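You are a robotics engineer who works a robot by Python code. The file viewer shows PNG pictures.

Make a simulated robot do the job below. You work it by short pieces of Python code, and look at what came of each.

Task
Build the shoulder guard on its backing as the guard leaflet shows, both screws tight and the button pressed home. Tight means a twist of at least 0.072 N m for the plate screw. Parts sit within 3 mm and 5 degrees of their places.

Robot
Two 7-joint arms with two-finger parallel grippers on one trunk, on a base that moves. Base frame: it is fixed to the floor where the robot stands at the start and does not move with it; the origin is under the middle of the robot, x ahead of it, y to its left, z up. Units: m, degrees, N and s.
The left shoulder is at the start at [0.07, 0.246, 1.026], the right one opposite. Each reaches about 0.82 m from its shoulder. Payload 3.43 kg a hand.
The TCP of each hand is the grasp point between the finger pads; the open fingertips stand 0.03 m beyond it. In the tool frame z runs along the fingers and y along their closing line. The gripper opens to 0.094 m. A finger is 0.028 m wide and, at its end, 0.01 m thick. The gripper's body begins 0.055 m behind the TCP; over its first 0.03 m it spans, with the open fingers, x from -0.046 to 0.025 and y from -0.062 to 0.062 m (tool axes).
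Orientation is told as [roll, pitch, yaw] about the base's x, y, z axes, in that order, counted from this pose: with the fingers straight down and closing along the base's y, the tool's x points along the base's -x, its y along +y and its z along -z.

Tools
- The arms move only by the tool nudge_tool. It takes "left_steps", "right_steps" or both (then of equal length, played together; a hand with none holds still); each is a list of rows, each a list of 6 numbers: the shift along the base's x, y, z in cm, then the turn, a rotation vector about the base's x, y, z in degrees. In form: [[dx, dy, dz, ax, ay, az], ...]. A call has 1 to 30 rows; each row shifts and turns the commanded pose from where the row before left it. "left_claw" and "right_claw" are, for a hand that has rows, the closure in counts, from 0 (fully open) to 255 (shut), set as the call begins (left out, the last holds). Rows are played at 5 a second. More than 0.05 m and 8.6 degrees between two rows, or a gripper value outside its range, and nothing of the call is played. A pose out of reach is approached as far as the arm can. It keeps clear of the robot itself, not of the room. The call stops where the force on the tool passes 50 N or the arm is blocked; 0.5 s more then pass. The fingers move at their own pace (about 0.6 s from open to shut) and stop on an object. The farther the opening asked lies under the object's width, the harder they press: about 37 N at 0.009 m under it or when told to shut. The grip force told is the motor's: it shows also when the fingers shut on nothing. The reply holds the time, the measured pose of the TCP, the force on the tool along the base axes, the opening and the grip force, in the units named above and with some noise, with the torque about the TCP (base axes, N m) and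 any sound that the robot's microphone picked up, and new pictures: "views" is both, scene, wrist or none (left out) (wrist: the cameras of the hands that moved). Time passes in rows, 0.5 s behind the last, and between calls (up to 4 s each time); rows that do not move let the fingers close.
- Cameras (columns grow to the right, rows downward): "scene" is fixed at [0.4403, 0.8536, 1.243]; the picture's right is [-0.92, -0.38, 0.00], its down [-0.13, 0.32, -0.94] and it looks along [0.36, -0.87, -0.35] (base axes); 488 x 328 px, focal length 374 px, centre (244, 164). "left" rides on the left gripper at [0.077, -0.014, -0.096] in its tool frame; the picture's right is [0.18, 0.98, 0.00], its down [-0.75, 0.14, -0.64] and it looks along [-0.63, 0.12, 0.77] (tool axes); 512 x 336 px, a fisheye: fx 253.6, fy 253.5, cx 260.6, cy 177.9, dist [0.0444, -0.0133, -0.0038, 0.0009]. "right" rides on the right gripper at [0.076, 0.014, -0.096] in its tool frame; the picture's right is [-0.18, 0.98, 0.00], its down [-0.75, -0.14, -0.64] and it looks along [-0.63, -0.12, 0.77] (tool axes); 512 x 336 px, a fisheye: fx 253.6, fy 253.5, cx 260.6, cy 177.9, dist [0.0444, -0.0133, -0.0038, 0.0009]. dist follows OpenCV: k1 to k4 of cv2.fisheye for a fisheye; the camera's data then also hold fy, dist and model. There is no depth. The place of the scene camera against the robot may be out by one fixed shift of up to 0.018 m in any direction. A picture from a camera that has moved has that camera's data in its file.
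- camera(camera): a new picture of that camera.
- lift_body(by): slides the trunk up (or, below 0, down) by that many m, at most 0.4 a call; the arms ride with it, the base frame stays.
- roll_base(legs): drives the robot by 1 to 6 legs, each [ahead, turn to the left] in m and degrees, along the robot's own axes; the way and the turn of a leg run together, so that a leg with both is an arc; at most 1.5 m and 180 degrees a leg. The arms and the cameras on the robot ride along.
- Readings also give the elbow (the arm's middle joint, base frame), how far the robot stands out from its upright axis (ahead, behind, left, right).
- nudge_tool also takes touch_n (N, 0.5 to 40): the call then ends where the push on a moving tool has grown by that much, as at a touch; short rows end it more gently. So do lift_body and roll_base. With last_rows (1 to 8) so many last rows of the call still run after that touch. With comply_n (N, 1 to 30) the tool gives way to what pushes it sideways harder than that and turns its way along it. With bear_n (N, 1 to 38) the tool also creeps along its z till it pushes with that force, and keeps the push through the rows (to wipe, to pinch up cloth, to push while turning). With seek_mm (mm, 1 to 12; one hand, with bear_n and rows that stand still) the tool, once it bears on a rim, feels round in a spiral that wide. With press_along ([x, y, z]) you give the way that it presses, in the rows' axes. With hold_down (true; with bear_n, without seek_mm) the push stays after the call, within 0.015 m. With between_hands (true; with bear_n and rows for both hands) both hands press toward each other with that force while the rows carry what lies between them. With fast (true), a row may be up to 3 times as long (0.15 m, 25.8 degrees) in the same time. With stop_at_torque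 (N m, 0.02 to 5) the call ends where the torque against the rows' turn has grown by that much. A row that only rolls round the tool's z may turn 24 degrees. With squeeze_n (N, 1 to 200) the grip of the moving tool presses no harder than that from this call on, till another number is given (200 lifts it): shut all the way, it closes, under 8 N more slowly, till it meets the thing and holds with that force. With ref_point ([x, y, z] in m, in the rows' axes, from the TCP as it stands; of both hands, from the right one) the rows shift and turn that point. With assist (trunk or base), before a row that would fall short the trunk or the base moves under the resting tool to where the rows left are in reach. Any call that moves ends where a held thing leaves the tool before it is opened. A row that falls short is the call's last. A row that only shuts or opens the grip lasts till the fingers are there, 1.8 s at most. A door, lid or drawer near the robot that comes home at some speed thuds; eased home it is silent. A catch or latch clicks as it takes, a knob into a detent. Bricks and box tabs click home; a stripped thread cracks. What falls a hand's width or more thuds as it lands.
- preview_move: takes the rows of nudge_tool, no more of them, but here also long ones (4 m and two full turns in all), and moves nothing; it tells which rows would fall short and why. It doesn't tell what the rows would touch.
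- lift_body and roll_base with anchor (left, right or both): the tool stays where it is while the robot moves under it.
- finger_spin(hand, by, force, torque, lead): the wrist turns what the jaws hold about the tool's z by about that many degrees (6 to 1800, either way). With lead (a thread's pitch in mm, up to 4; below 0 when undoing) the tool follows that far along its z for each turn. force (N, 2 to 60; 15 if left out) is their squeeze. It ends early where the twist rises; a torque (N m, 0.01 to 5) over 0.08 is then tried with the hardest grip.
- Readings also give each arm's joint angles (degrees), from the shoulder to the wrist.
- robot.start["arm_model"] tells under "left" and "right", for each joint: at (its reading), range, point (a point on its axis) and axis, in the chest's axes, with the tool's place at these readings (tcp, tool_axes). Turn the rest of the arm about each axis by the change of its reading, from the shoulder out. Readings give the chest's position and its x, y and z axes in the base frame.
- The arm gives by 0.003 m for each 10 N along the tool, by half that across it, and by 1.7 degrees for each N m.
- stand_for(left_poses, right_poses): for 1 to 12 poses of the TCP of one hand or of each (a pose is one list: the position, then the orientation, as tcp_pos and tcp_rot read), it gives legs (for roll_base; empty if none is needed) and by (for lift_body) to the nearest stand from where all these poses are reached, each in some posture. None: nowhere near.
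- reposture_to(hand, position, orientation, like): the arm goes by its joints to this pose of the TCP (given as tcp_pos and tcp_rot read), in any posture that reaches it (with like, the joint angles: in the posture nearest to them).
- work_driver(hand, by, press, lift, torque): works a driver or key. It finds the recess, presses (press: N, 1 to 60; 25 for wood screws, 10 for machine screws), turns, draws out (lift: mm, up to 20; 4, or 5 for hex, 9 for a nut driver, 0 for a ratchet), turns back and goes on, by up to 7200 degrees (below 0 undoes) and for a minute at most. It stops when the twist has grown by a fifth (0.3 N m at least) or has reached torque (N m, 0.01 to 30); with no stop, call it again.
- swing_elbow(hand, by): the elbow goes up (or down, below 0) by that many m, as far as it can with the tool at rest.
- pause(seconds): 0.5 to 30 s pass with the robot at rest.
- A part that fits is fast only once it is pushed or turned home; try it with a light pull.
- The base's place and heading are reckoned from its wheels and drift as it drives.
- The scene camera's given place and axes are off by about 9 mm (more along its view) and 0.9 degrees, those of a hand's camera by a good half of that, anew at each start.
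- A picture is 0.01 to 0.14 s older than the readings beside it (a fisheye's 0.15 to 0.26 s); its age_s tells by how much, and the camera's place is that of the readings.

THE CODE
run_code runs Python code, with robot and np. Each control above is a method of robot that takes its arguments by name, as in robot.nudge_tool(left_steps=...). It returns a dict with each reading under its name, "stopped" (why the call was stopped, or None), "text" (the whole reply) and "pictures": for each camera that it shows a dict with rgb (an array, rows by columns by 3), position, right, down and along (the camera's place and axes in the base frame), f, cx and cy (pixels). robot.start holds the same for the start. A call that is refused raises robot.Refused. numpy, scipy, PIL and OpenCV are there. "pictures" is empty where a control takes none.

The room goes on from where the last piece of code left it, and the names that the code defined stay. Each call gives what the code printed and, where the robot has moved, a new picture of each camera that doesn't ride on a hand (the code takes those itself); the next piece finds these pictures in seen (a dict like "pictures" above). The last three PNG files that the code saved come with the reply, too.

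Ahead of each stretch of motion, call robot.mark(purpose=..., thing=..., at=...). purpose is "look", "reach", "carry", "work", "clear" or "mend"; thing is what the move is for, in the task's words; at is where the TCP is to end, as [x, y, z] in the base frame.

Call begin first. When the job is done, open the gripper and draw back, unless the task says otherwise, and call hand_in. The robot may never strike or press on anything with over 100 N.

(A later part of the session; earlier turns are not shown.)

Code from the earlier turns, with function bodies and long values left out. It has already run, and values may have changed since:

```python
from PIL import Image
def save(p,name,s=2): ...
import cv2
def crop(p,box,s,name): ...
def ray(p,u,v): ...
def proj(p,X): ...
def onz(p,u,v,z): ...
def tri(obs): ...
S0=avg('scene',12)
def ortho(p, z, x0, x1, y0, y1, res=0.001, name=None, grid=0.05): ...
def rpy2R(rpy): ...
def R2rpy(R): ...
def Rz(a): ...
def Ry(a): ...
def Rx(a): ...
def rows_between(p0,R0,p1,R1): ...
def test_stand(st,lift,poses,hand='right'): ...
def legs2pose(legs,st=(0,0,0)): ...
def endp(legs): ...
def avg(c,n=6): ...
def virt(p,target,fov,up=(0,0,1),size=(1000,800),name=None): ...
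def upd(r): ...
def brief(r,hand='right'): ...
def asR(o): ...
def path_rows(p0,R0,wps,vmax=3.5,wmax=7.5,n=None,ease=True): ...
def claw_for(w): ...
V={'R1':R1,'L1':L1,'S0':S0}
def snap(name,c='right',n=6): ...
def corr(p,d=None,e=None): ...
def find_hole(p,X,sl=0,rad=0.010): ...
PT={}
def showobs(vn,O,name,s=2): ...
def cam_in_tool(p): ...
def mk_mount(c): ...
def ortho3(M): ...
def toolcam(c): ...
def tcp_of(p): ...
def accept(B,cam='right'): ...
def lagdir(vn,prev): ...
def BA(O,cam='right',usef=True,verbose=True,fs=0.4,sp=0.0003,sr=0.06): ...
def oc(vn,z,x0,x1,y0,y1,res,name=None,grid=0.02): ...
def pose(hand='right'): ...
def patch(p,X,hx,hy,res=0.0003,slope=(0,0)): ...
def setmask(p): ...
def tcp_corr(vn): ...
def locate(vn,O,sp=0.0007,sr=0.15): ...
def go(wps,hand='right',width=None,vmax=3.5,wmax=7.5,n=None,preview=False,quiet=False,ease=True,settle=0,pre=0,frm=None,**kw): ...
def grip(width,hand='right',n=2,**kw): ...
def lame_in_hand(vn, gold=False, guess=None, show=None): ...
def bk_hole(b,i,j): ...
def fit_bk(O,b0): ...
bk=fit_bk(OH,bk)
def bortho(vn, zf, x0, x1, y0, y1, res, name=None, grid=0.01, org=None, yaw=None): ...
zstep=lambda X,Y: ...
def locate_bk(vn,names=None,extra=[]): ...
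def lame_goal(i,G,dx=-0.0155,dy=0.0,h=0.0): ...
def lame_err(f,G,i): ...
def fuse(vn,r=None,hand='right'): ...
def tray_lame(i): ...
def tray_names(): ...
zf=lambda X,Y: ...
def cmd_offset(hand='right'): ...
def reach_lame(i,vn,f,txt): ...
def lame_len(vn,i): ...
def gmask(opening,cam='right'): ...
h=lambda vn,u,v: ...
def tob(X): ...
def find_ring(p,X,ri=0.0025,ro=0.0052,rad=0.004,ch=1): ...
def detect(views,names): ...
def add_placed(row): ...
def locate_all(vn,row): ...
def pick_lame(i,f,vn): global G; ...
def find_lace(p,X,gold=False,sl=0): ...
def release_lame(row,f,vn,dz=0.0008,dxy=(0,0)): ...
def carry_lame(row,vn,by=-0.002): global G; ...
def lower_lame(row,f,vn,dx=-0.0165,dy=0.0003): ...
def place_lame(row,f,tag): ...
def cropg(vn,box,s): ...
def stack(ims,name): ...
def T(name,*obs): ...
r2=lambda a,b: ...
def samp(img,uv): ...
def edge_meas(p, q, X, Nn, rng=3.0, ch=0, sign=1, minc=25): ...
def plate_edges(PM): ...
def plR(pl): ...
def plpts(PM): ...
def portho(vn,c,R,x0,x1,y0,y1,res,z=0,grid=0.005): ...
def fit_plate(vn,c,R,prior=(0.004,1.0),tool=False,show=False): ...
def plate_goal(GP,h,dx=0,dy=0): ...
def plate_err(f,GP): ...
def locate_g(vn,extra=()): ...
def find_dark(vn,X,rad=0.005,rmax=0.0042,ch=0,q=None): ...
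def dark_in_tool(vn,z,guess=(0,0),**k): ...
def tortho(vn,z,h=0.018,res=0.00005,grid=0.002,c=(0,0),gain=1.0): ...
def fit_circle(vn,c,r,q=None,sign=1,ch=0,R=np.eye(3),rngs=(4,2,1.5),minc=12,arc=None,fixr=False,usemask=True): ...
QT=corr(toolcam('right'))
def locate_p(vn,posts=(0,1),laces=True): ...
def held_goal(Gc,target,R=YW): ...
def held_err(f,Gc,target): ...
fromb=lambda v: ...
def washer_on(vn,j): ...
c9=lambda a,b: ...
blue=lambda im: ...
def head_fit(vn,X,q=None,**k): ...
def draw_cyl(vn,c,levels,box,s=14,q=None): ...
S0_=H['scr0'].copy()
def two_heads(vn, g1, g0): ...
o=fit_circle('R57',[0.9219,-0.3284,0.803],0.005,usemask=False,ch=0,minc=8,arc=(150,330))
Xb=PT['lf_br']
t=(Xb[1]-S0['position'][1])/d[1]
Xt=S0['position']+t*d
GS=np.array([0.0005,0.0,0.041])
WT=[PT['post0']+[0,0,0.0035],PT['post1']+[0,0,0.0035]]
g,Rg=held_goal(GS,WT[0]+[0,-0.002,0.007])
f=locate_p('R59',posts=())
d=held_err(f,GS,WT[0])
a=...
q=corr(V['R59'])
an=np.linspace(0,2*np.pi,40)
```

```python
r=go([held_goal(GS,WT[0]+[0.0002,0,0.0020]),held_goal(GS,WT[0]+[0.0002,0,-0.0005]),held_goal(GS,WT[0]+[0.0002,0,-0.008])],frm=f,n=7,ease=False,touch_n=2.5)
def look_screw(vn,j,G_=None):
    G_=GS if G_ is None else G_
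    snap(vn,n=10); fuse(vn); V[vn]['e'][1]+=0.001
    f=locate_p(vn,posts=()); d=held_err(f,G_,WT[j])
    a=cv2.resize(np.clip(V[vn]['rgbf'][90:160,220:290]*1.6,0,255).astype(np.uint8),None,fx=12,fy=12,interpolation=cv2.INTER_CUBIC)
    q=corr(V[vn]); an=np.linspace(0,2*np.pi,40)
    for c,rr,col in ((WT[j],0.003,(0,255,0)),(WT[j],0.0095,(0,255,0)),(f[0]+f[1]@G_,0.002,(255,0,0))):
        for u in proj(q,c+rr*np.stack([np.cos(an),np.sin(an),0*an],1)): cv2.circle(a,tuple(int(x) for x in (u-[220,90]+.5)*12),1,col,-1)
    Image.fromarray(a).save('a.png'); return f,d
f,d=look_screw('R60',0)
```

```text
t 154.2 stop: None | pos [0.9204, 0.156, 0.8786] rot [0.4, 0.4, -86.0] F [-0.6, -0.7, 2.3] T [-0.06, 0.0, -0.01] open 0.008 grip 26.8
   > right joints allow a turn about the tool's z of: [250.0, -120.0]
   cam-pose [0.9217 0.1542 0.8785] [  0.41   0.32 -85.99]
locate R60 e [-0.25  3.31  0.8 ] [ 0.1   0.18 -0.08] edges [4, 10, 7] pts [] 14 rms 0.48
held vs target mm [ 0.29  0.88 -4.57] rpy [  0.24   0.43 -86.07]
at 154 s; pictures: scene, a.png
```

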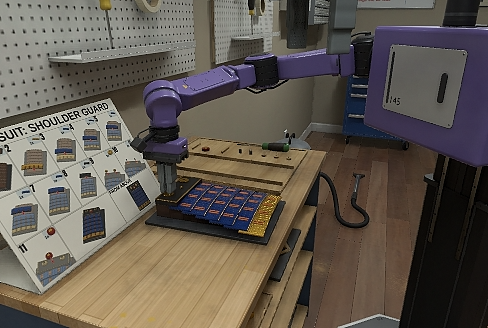

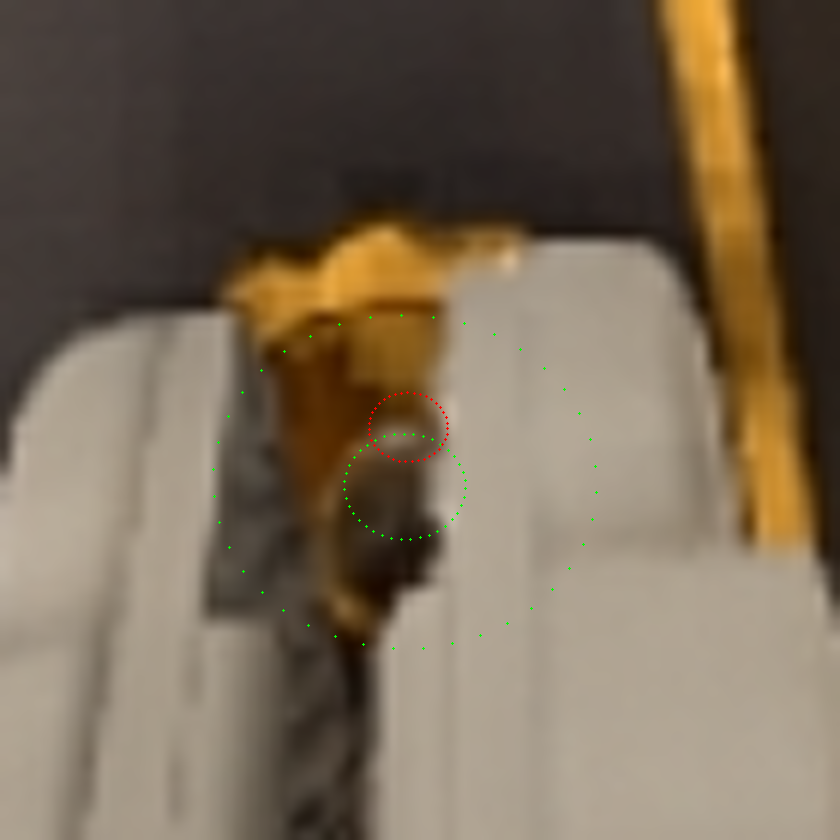

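```python
def zoom(vn,box=(236,112,268,152),s=14,g=2.2):
    return cv2.resize(np.clip(V[vn]['rgbf'][box[1]:box[3],box[0]:box[2]]*g,0,255).astype(np.uint8),None,fx=s,fy=s,interpolation=cv2.INTER_CUBIC)
r=upd(robot.pause(seconds=0.5)); brief(r)
f,d=look_screw('R61',0)
stack([zoom('R58'),zoom('R59'),zoom('R61')],'b.png')
```

```text
t 154.7 stop: None | pos [0.9203, 0.1559, 0.8786] rot [0.4, 0.4, -86.0] F [0.1, 0.2, 3.0] T [-0.01, 0.01, 0.02] open 0.008 grip 26.2
locate R61 e [-0.47  3.2  -0.38] [ 0.08  0.23 -0.1 ] edges [6, 10, 7] pts [] 13 rms 0.49
held vs target mm [-0.14  0.76 -5.73] rpy [  0.2    0.42 -86.09]
at 155 s; pictures: scene, a.png, b.png
```

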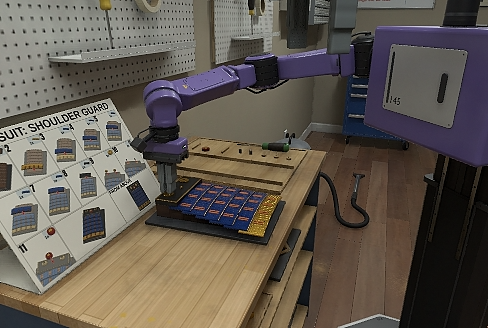

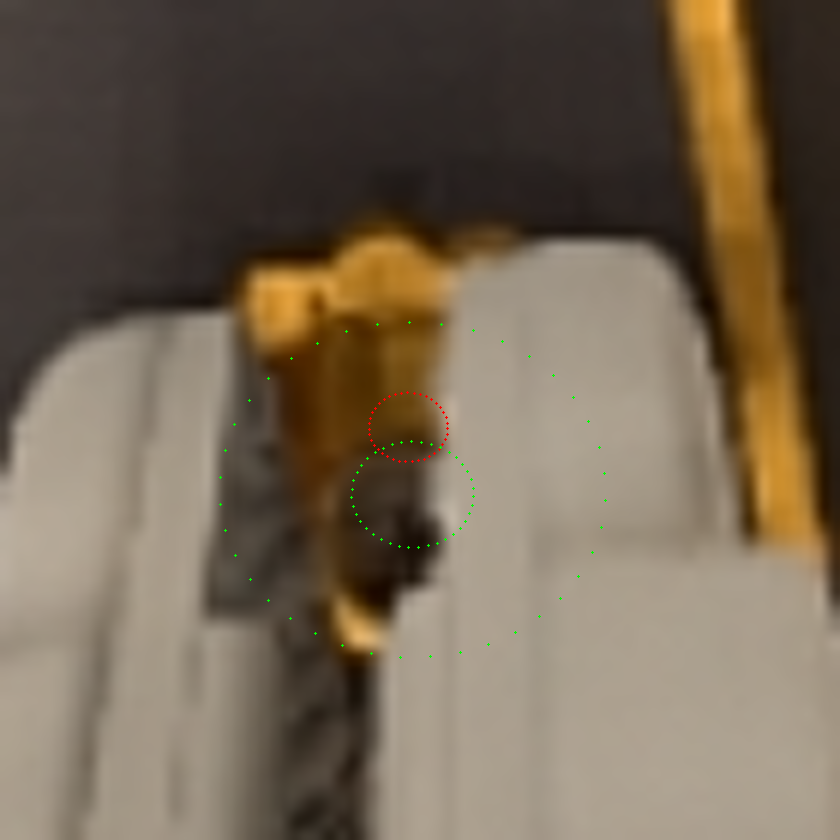

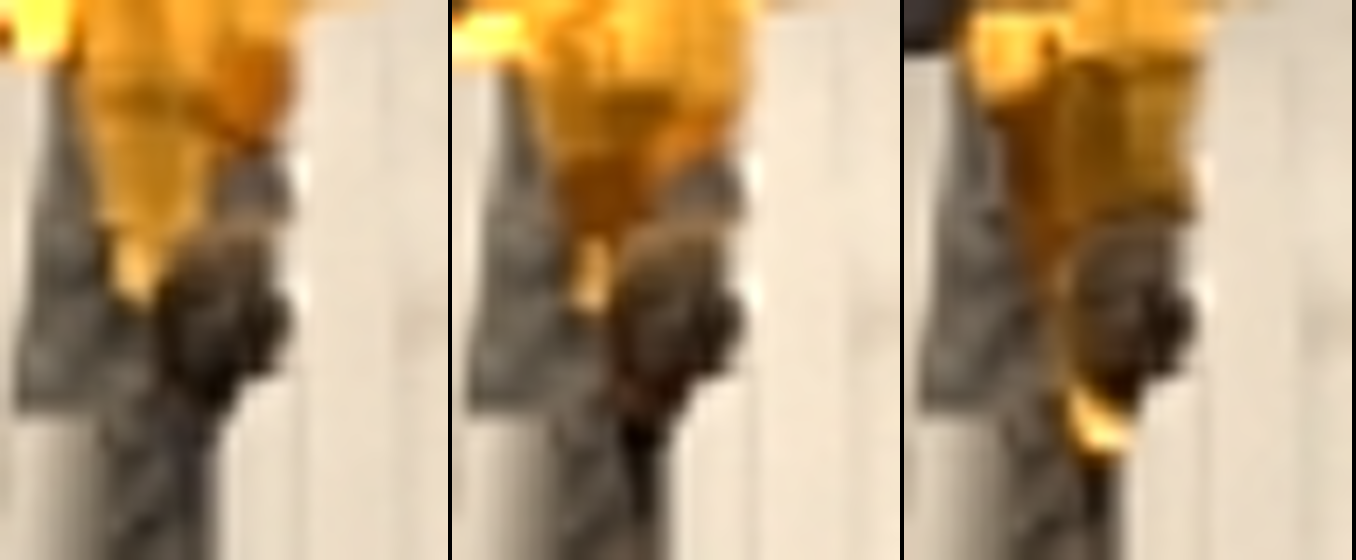

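```python
robot.mark(purpose='work',thing='first screw',at=[0.9205,0.156,0.8745])
r=upd(robot.finger_spin(hand='right',by=400,force=15,lead=0.7)); brief(r); print(r['right_joint angles'],r['right_elbow'])
snap('R62',n=10); fuse('R62'); save(V['R62'],'a.png'); crop(V['R62'],(200,90,310,180),10,'b.png'); t,R=pose(); print(t,R2rpy(R))
```

```text
t 171.6 stop: None | pos [0.9203, 0.1547, 0.8779] rot [0.1, -0.5, 56.1] F [0.1, -0.7, 0.3] T [-0.03, 0.0, 0.0] open 0.0146 grip 0.2
   > fingers rolled: 400.0
   > strokes: 3
[75.6, 30.9, 101.1, 61.3, 44.4, 104.9, 162.4] [0.7867, -0.1531, 1.0902]
[0.92013277 0.15399091 0.87837834] [ 0.08304888 -0.51684055 56.22201947]
at 172 s; pictures: scene, a.png, b.png
```

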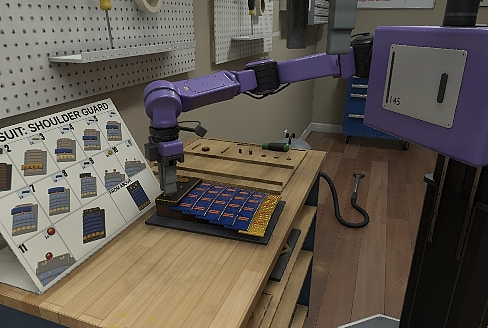

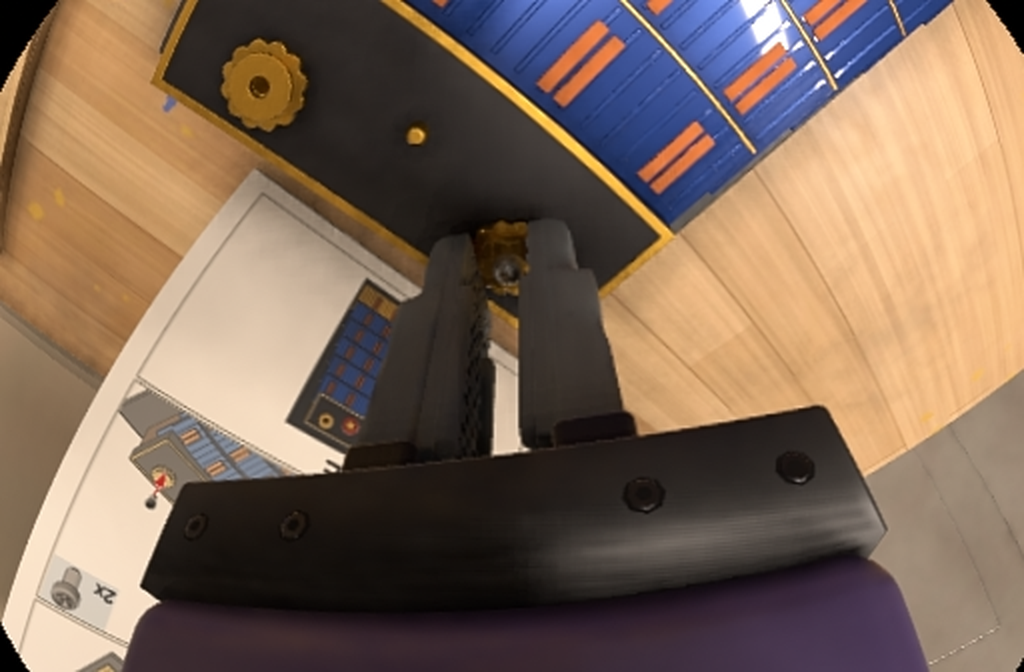

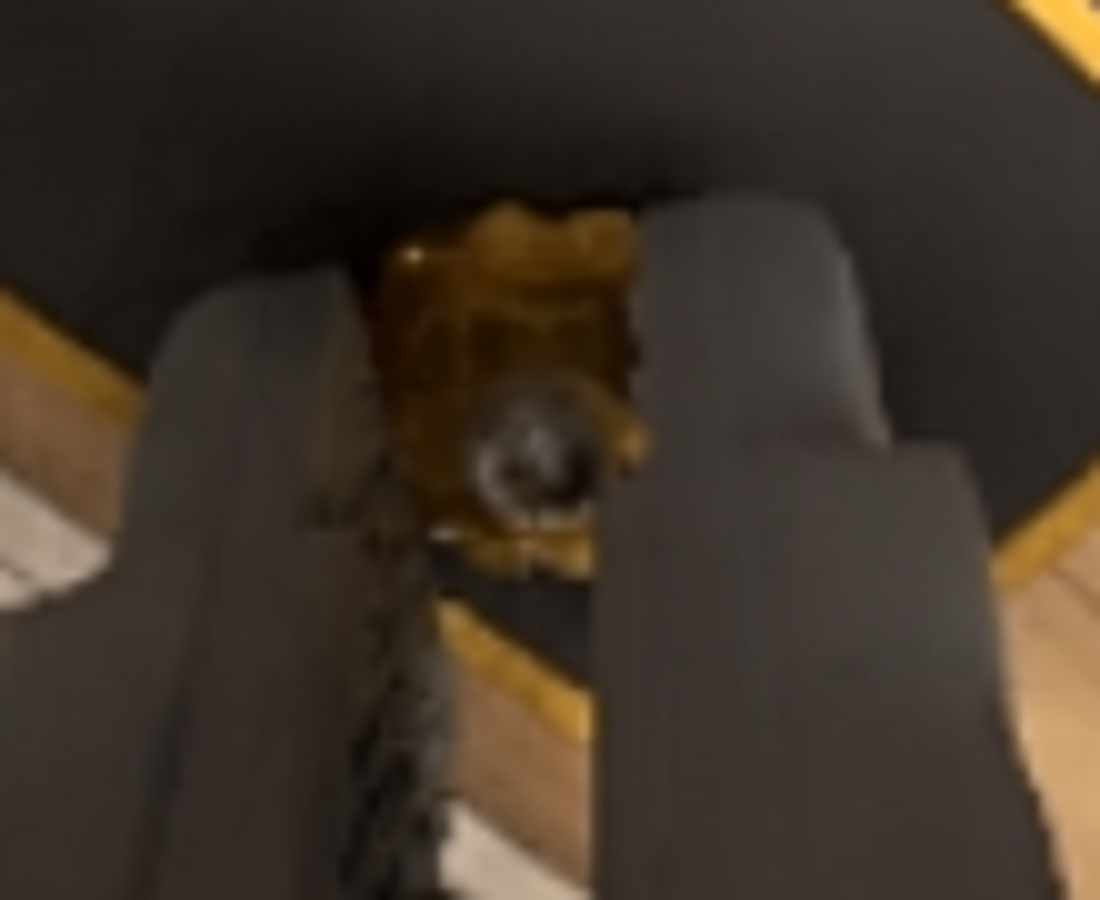

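```python
V['R62']['e'][:3]=[0.001,0.003,0]
f=locate_p('R62',posts=()); print('tcp in backing',tob(f[0]),'fingertip',tob(f[0]+f[1]@[0,0,0.03]),'post',tob(PT['post0']),R2rpy(f[1]))
def head_z(vn,j,zs=(0.002,0.004,0.006,0.008),g=None):
    q=corr(V[vn]); X=WT[j]+[0,0,g if g is not None else 0.006]
    o=fit_circle(vn,X,0.0039,sign=-1,ch=2,minc=3,rngs=(3,2,1.5),usemask=False); print(o)
    d=o[0]-q['position']; n=d[:2]/np.linalg.norm(d[:2]); t=((WT[j]-q['position'])[:2]@n)/(d[:2]@n); Xh=q['position']+t*d
    print('head top above assumed washer top mm',round((Xh[2]-WT[j][2])*1e3,2),'side offset',((Xh-WT[j])[:2]*1e3).round(2)); return Xh
Xh=head_z('R62',0)
o=fit_circle('R62',WT[1],0.003,minc=4); print(tob(o[0]),o[1:])
o2=fit_circle('R53',WT[1],0.003,minc=4)
X,e=tri([(corr(V['R62']),*proj(corr(V['R62']),o[0])),(corr(V['R53']),*proj(corr(V['R53']),o2[0]))]); print('washer 1 hole',tob(X),e)
o=fit_circle('R62',PT['stud'],0.0019,sign=-1,minc=5,rngs=(3,2,1.5)); print('stud',tob(o[0]))
stack([portho('R62',PT['post0'],Rz(bk[3]),-0.016,0.016,-0.016,0.016,0.00005,z=Xh[2]-PT['post0'][2],grid=0.002)*2,portho('R62',PT['post1'],Rz(bk[3]),-0.016,0.016,-0.016,0.016,0.00005,z=0.0035,grid=0.002)],'a.png')
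```

```text
locate R62 e [ 0.7   3.14 -1.1 ] [-0.03 -0.    0.03] edges [22, 4, 21, 5] pts [] 1 rms 0.4
tcp in backing [211.16  42.95  65.1 ] fingertip [211.3   43.17  35.1 ] post [211.33  43.44  27.1 ] [ 0.06059813 -0.49100556 56.25395505]
(array([0.92079382, 0.15783416, 0.84874594]), np.float64(0.004020550570769826), 29, 0.3748267402950318)
head top above assumed washer top mm 6.07 side offset [-0.18  0.19]
[211.18 -42.55  30.6 ] (np.float64(0.0030321567185593317), 35, 0.3395905215592353)
washer 1 hole [211.26 -42.41  30.45] [array([0.3, 0.2]), array([0. , 0.3])]
stud [ 1.9736e+02 -9.0000e-02  3.0900e+01]
at 172 s; pictures: a.png
```

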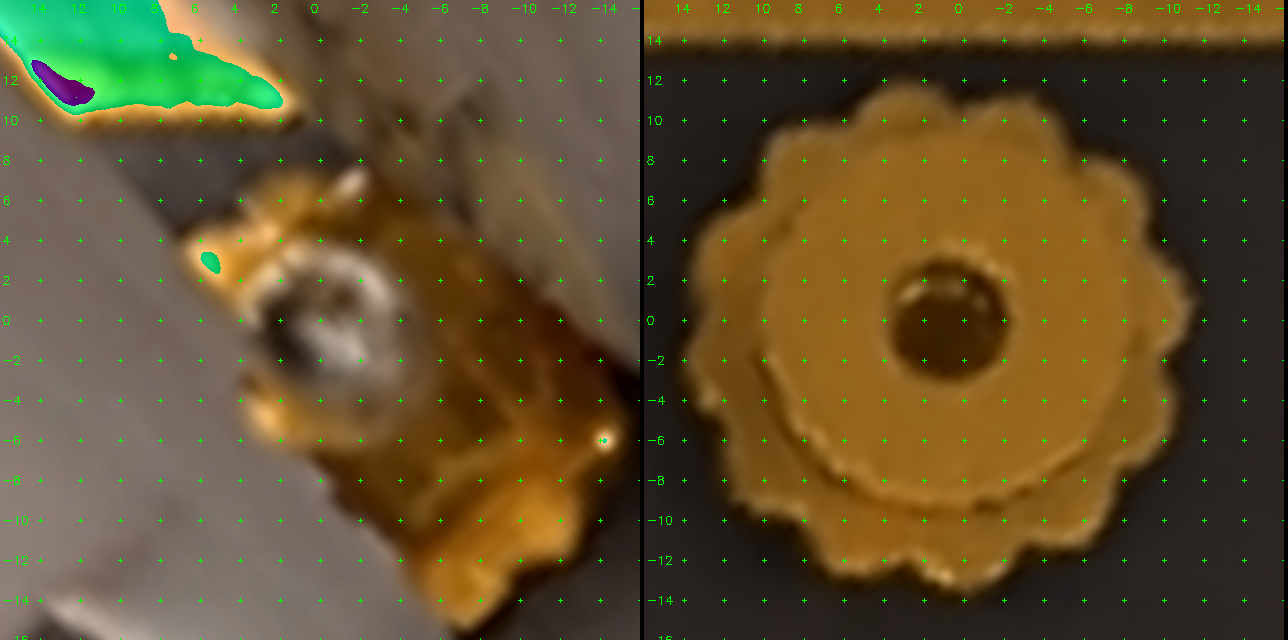

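```python
r=upd(robot.nudge_tool(right_steps=[[0,0,-0.06,0,0,0]],squeeze_n=200)); brief(r)
r=upd(robot.finger_spin(hand='right',by=1800,force=15,lead=0.7,torque=0.12)); brief(r); print(r['right_joint angles'],r['right_elbow'])
snap('R63',n=10); fuse('R63'); save(V['R63'],'a.png'); crop(V['R63'],(200,90,310,180),10,'b.png'); t,R=pose(); print(t,R2rpy(R))
```

```text
t 172.1 stop: None | pos [0.92, 0.1555, 0.8765] rot [0.1, -0.4, 56.1] F [0.2, -0.3, -0.9] T [0.02, 0.03, -0.01] open 0.0146 grip 0.0
   > right joints allow a turn about the tool's z of: [10.0, -340.0]
t 232.9 stop: None | pos [0.9201, 0.1553, 0.8738] rot [-0.3, -0.4, 65.9] F [-0.1, 0.6, 0.6] T [0.01, 0.03, 0.0] open 0.0157 grip 0.1
   > fingers rolled: 1070.0
   > strokes: 7
[89.9, 30.1, 74.1, 61.2, 70.6, 90.1, 159.8] [0.7908, -0.1453, 1.1424]
[0.91924567 0.15472482 0.87485952] [-0.51088275 -0.4682672  65.96732098]
at 233 s; pictures: scene, a.png, b.png
```

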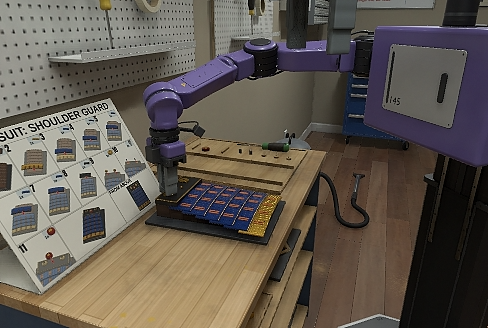

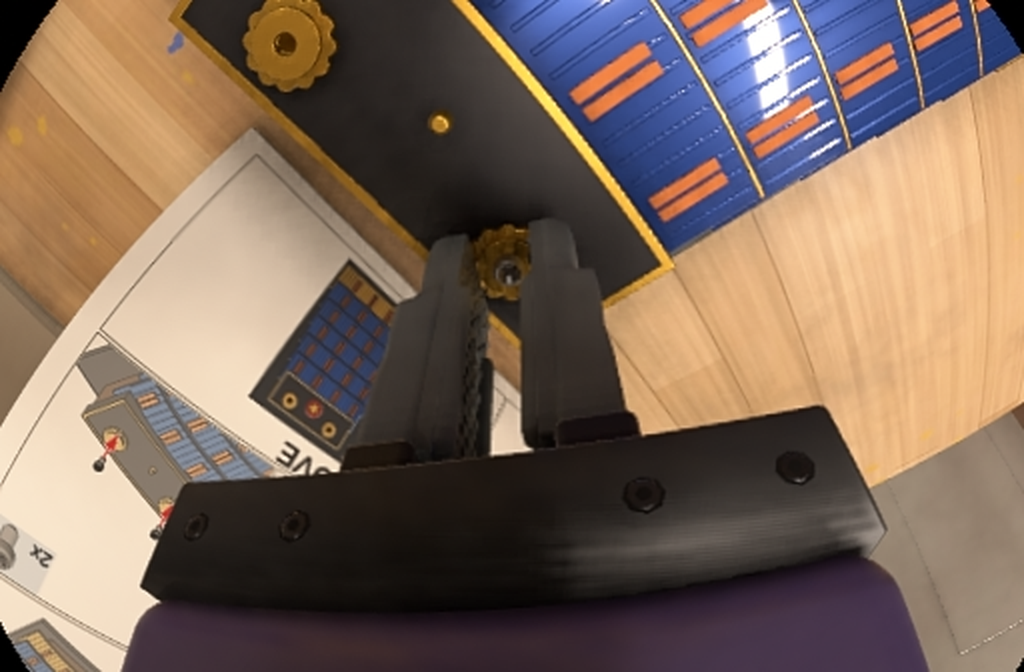

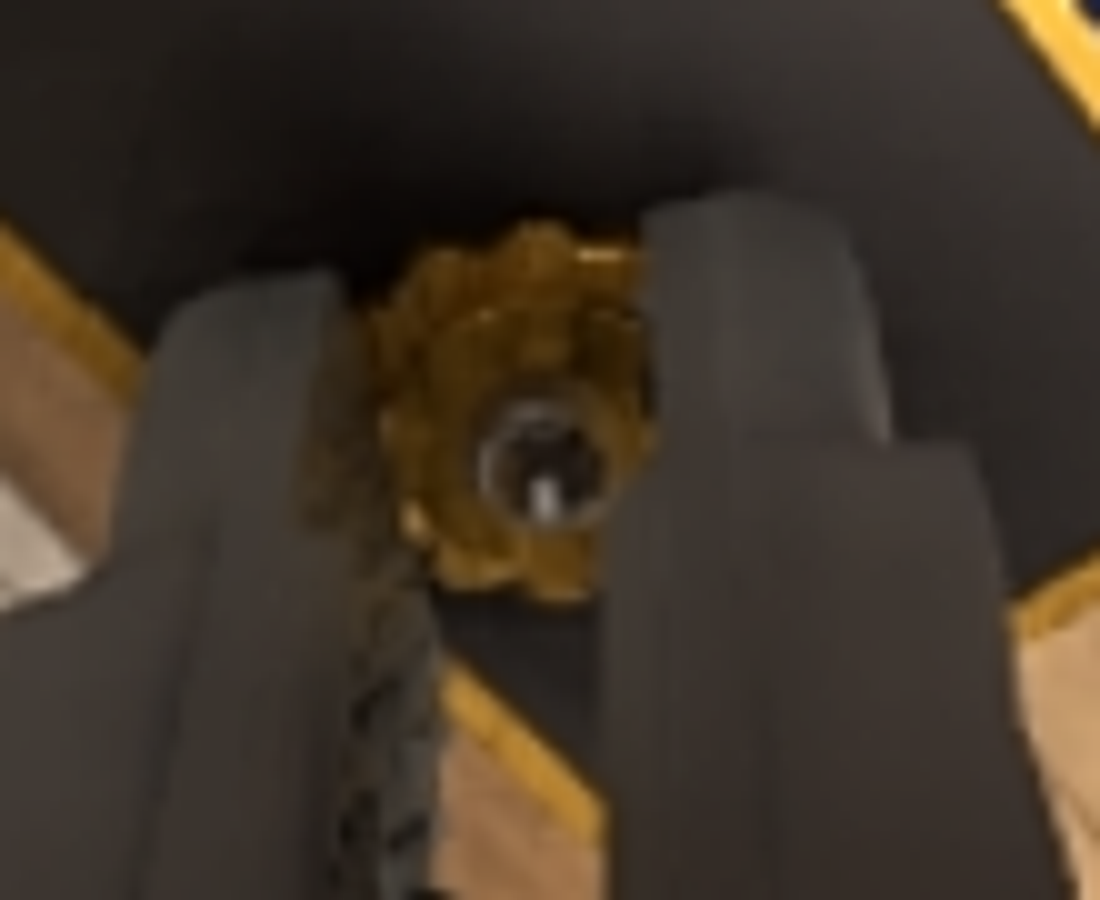

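```python
print(r['text'][-400:])
V['R63']['e'][:3]=[0.001,0.003,-0.001]
f=locate_p('R63',posts=(),laces=False); print('tcp in backing',tob(f[0]),'fingertip',tob(f[0]+f[1]@[0,0,0.03]),'post',tob(PT['post0']),R2rpy(f[1]))
Xh=head_z('R63',0,g=0.004)
```

```text
1
right_joint angles: [89.9, 30.1, 74.1, 61.2, 70.6, 90.1, 159.8]
right_elbow: [0.7908, -0.1453, 1.1424]
trunk travel left (down, up): [-0.731, 0.109]
robot x, y, heading: [0.2995, -0.0934, 42.1]
stands out: [0.681, 0.272, 0.338, 0.44]
chest position: [0.2956, -0.099, 1.1504]
chest axes: [[0.7426, 0.6697, -0.0002], [-0.6697, 0.7426, 0.0001], [0.0002, 0.0001, 1.0]]
fingers rolled: 1070.0
strokes: 7
locate R63 e [ 1.48  2.57 -0.91] [-0.01 -0.03  0.12] edges [23, 3, 19, 1] pts [] 0 rms 0.35
tcp in backing [211.02  43.22  61.81] fingertip [211.39  43.3   31.81] post [211.33  43.44  27.1 ] [-0.5471813  -0.46954868 66.08589734]
(array([0.91983012, 0.15719954, 0.84674594]), np.float64(0.004323644367105143), 32, 0.5053721124845739)
head top above assumed washer top mm 2.38 side offset [-0.5   0.38]
at 233 s; pictures: none, as the robot has not moved
```

```python
r=upd(robot.finger_spin(hand='right',by=900,force=15,lead=0.4,torque=0.12)); brief(r); print(r['right_joint angles'],r['right_elbow'])
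snap('R64',n=10); fuse('R64'); save(V['R64'],'a.png'); crop(V['R64'],(200,90,310,180),10,'b.png'); t,R=pose(); print(t,R2rpy(R))
V['R64']['e'][:3]=[0.001,0.003,-0.001]
f=locate_p('R64',posts=(),laces=False); print('tcp in backing',tob(f[0]),'fingertip',tob(f[0]+f[1]@[0,0,0.03]),'post',tob(PT['post0']),R2rpy(f[1]))
```

```text
t 271.3 stop: it turns too hard, or the strokes slip, at about 0.10 N m | pos [0.9204, 0.1554, 0.8736] rot [-0.2, 0.0, -156.1] F [0.3, 0.2, 0.3] T [0.02, 0.01, 0.01] open 0.0145 grip 0.1
   > fingers rolled: 204.0
   > strokes: 5
   > stopped: it turns too hard, or the strokes slip, at about 0.10 N m
[94.4, 28.3, 65.2, 60.3, 80.4, 85.8, 21.9] [0.791, -0.1399, 1.1597]
[0.92133601 0.1549815  0.87433097] [-2.08180196e-01 -5.43687825e-02 -1.56170156e+02]
locate R64 e [ 0.21  2.16 -1.25] [ 0.05  0.32 -0.03] edges [28, 5, 16, 10] pts [] 0 rms 0.56
tcp in backing [211.36  43.08  61.34] fingertip [211.13  43.21  31.34] post [211.33  43.44  27.1 ] [  -0.3817875    -0.33199763 -156.19523214]
at 271 s; pictures: scene, a.png, b.png
```

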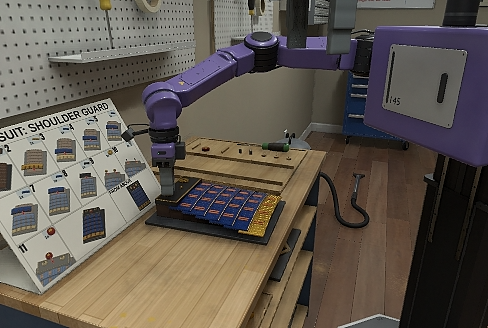

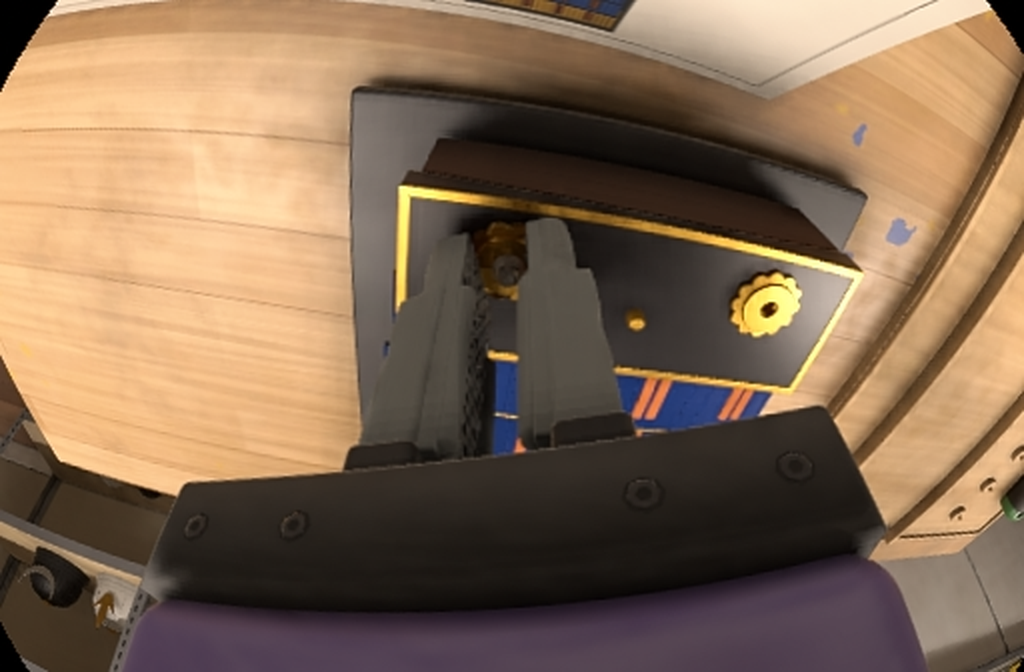

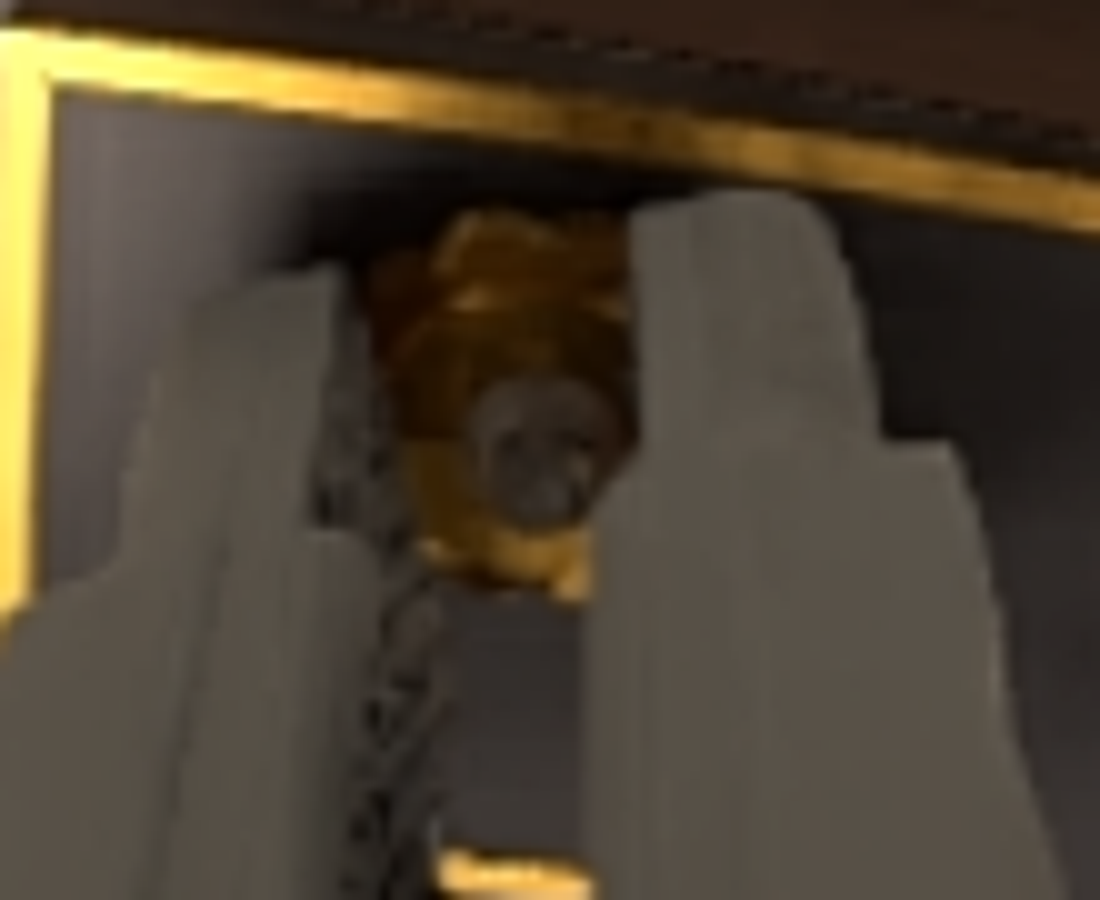

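```python
r=upd(robot.nudge_tool(right_steps=[[0]*6],right_claw=255)); brief(r)
r=upd(robot.nudge_tool(right_steps=[[0,0,0,0,0,-4]]*5,stop_at_torque=0.15)); brief(r)
Ts=[r['right_ft_torque']]
for i in range(4):
    r=upd(robot.pause(seconds=0.5)); Ts.append(r['right_ft_torque']); print(r['clock'],r['right_wrist_force'],r['right_ft_torque'],r['right_tcp_rot'],r['right_opening'],r['right_grasp_force'])
print(np.mean(Ts,0))
```

```text
t 271.9 stop: None | pos [0.9205, 0.1554, 0.8737] rot [-0.2, 0.0, -156.1] F [-0.3, 0.6, 1.0] T [0.03, 0.0, 0.0] open 0.0073 grip 36.6
   > right joints allow a turn about the tool's z of: [150.0, -190.0]
t 273.7 stop: None | pos [0.9218, 0.1559, 0.8742] rot [-0.2, 0.1, -176.1] F [0.7, -1.4, 0.4] T [0.03, 0.02, 0.04] open 0.0073 grip 36.3
   > right joints allow a turn about the tool's z of: [130.0, -210.0]
274.2 [-0.9, 0.0, 0.4] [-0.03, -0.02, -0.02] [-0.2, 0.1, -176.2] 0.0073 37.3
274.7 [0.0, 0.2, 1.1] [-0.05, -0.04, 0.01] [-0.2, 0.1, -176.2] 0.0073 37.2
275.2 [1.7, -0.4, 1.2] [-0.03, -0.04, -0.01] [-0.1, 0.1, -176.1] 0.0073 36.5
275.7 [-0.1, -0.6, 0.1] [0.01, -0.03, -0.02] [-0.1, 0.1, -176.1] 0.0073 36.8
[-1.4000000e-02 -2.2000000e-02 -6.9388939e-19]
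at 276 s; pictures: scene
```

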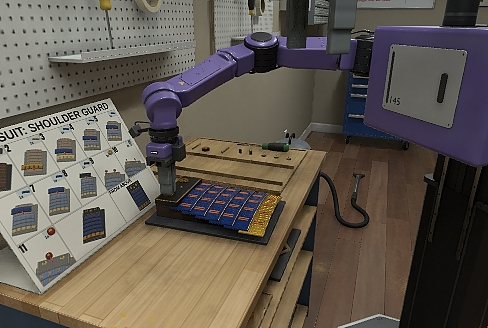

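```python
r=upd(robot.nudge_tool(right_steps=[[0,0,0,0,0,-4]]*5,stop_at_torque=0.09)); brief(r)
snap('R65',n=10); fuse('R65'); crop(V['R65'],(200,90,310,180),10,'b.png')
```

```text
t 277.2 stop: stopped in row 5 (right hand): the torque grew by the amount asked; the commanded pose is now the measured one | pos [0.9215, 0.1558, 0.8742] rot [-0.2, -0.1, 168.5] F [-0.7, 0.8, 1.1] T [0.0, 0.04, 0.0] open 0.0071 grip 37.3
   > right joints allow a turn about the tool's z of: [120.0, -230.0]
   > stopped in row 5 (right hand): the torque grew by the amount asked; the commanded pose is now the measured one
at 277 s; pictures: scene, b.png
```

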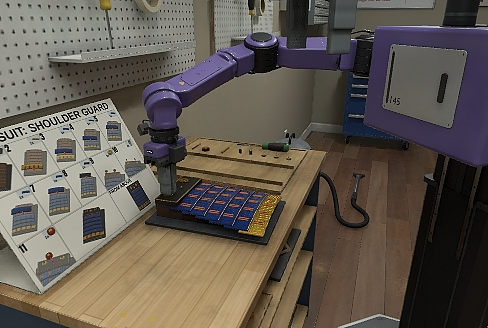

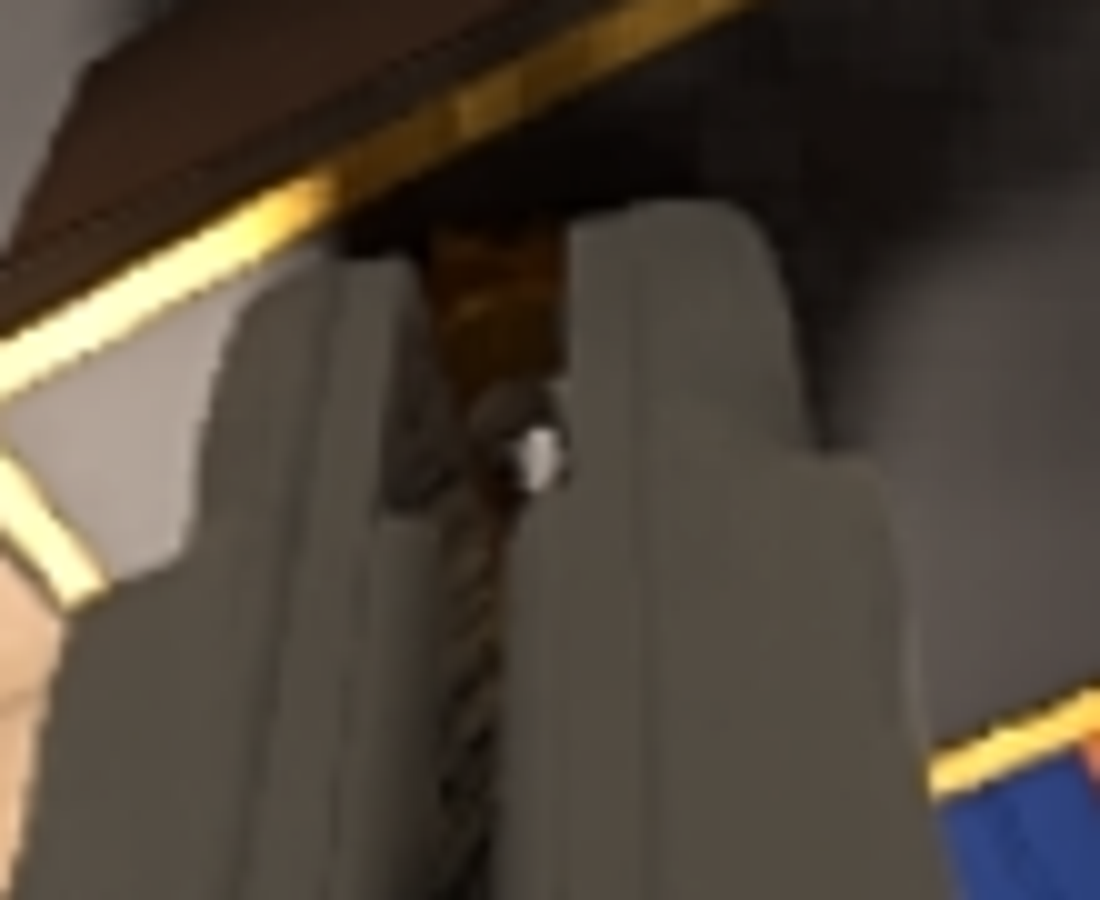

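```python
r=upd(robot.nudge_tool(right_steps=[[0,0,0,0,0,-14]]*5,stop_at_torque=0.12)); brief(r)
```

```text
t 279.2 stop: stopped in row 5 (right hand): the torque grew by the amount asked; the commanded pose is now the measured one | pos [0.922, 0.1541, 0.875] rot [-0.3, 0.1, 108.5] F [-0.6, 0.1, 0.0] T [-0.03, -0.01, -0.01] open 0.0073 grip 37.1
   > right joints allow a turn about the tool's z of: [60.0, -290.0]
   > stopped in row 5 (right hand): the torque grew by the amount asked; the commanded pose is now the measured one
at 279 s; pictures: scene
```

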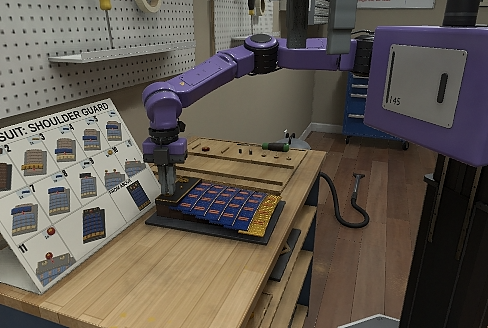

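```python
r=upd(robot.nudge_tool(right_steps=[[0,0,0,0,0,-4]]*8,stop_at_torque=0.09)); brief(r)
```

```text
t 280.1 stop: stopped in row 2 (right hand): the torque grew by the amount asked; the commanded pose is now the measured one | pos [0.922, 0.1542, 0.875] rot [-0.2, 0.0, 108.0] F [0.4, -0.2, 0.2] T [0.01, 0.0, 0.02] open 0.0073 grip 37.0
   > right joints allow a turn about the tool's z of: [50.0, -290.0]
   > stopped in row 2 (right hand): the torque grew by the amount asked; the commanded pose is now the measured one
at 280 s; pictures: scene
```

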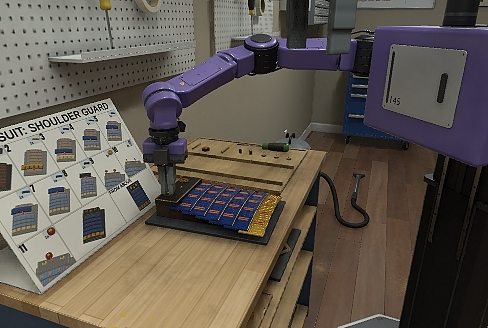

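```python
robot.mark(purpose='clear',thing='first screw',at=[0.92,0.15,0.895])
r=upd(robot.nudge_tool(right_steps=[[0]*6],right_claw=claw_for(0.022))); brief(r)
robot.mark(purpose='reach',thing='second screw',at=[0.882,-0.3287,0.8335])
p0,R0=pose(); X=S0_
wps=[(p0+[-0.001,-0.002,0.016],[0,0,110]),([0.905,0.02,0.915],[0,0,165]),([0.888,-0.20,0.895],[0,0,235]),([X[0],X[1]+0.012,0.858],[0,0,266]),([X[0],X[1],0.845],[0,0,270])]
r=go(wps,wmax=8.2,settle=2)
snap('R66',n=12); fuse('R66'); save(V['R66'],'a.png'); crop(V['R66'],(200,80,350,190),9,'b.png')
o=head_fit('R66',[X[0],X[1],0.8063],usemask=False); print(o); f=tcp_corr('R66'); print(f[0],R2rpy(f[1]))
```

```text
t 280.6 stop: None | pos [0.9222, 0.1542, 0.8747] rot [-0.2, 0.0, 108.1] F [0.9, -0.3, -0.1] T [0.02, 0.03, 0.0] open 0.0226 grip 0.1
   > right joints allow a turn about the tool's z of: [50.0, -290.0]
t 285.5 stop: None | pos [0.8803, -0.3275, 0.8457] rot [-0.1, 0.1, -90.0] F [0.3, -0.6, -0.8] T [0.03, -0.01, -0.01] open 0.0226 grip 0.1
   > right joints allow a turn about the tool's z of: [300.0, -100.0]
   cam-pose [ 0.8807 -0.3287  0.8446] [-2.000e-02  8.000e-02 -8.997e+01]
(array([ 0.88213385, -0.32889308,  0.8063    ]), np.float64(0.0038120439978505446), 36, 0.19590448237741087)
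[ 0.8804958  -0.32808363  0.84514893] [-2.36179669e-02  8.41136007e-02 -8.99749550e+01]
at 286 s; pictures: scene, a.png, b.png
```

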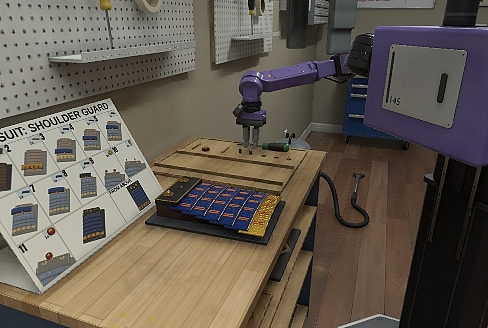

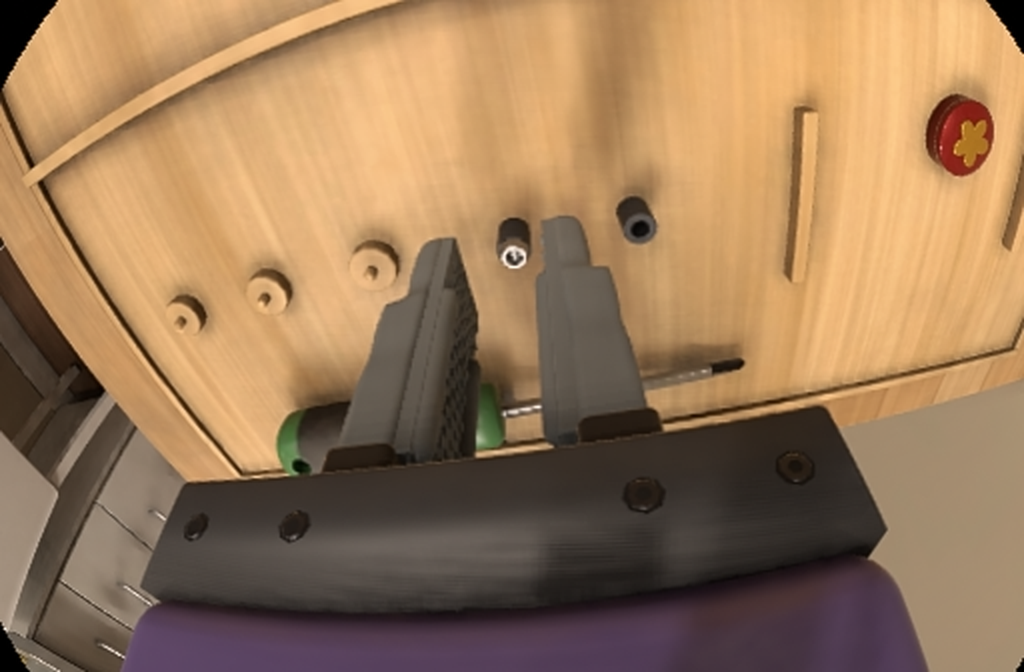

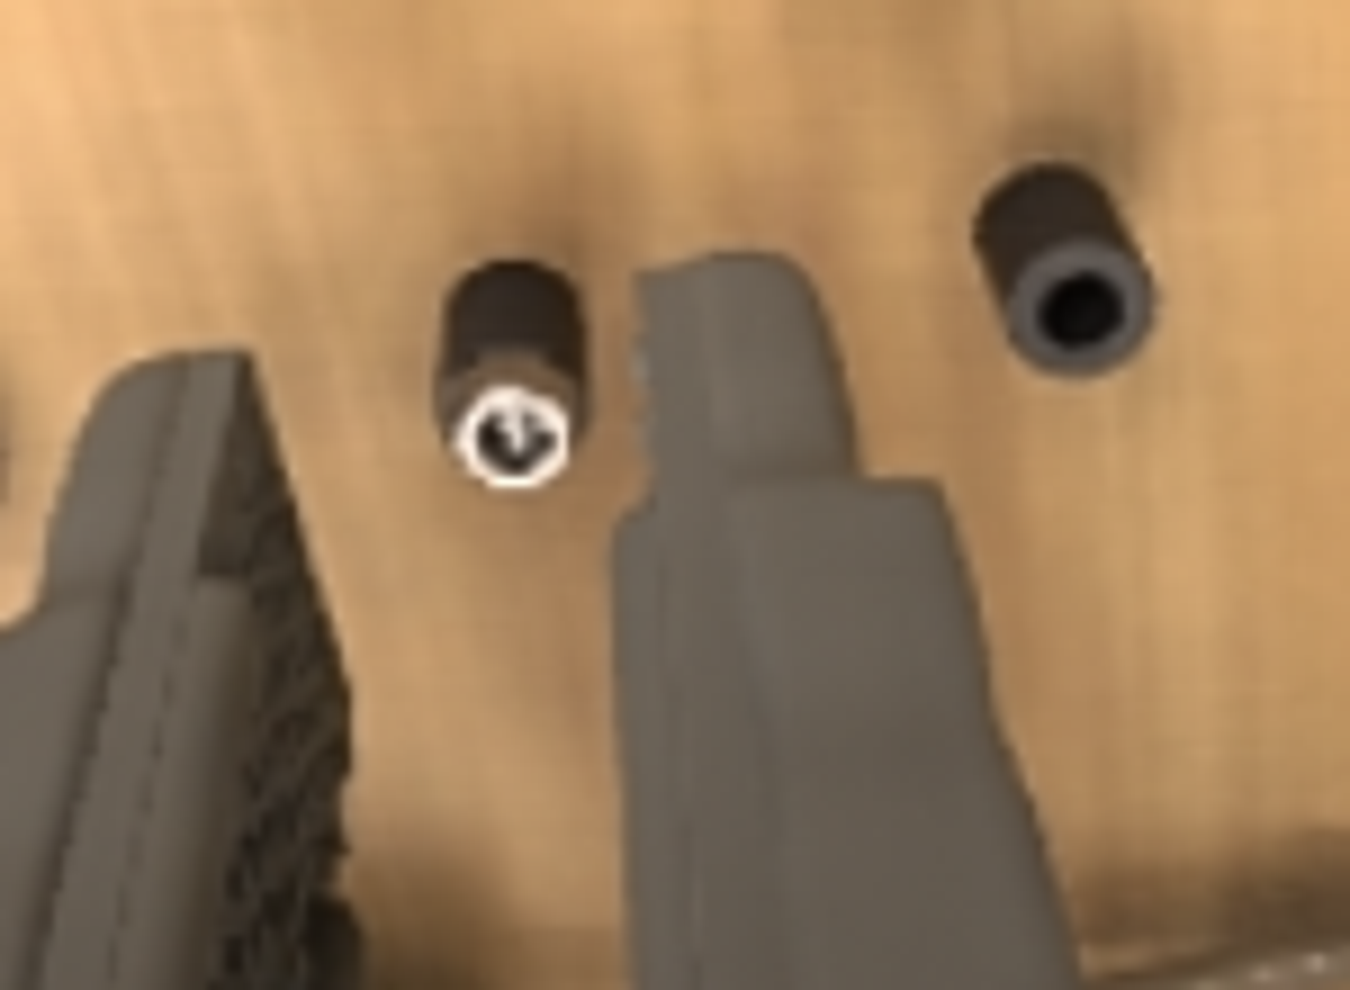

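```python
S2=o[0].copy()
r=go([([S2[0],S2[1]+0.0003,0.8329],[0,0,-90])],frm=f,width=0.016,n=3,ease=False,settle=2)
snap('R67',n=10); fuse('R67'); f=tcp_corr('R67')
o1=fit_circle('R67',f[1].T@(S2-f[0]),0.0039,q=QT,sign=-1,ch=2,minc=10,rngs=(4,2,1.5),usemask=False); print(o1)
stack([zoom('R55',(232,102,276,146),12,1.3),zoom('R67',(232,102,276,146),12,1.3)],'a.png')
```

```text
t 286.6 stop: None | pos [0.883, -0.3278, 0.8323] rot [-0.1, 0.1, -90.1] F [-0.4, -0.1, -1.0] T [0.0, 0.01, -0.01] open 0.0154 grip 0.0
   > right joints allow a turn about the tool's z of: [290.0, -100.0]
   cam-pose [ 0.8836 -0.3279  0.833 ] [-2.000e-02  9.000e-02 -9.001e+01]
(array([ 0.00043006, -0.00110743,  0.02634477]), np.float64(0.0034531181433380465), 31, 0.689082271683462)
at 287 s; pictures: scene, a.png
```

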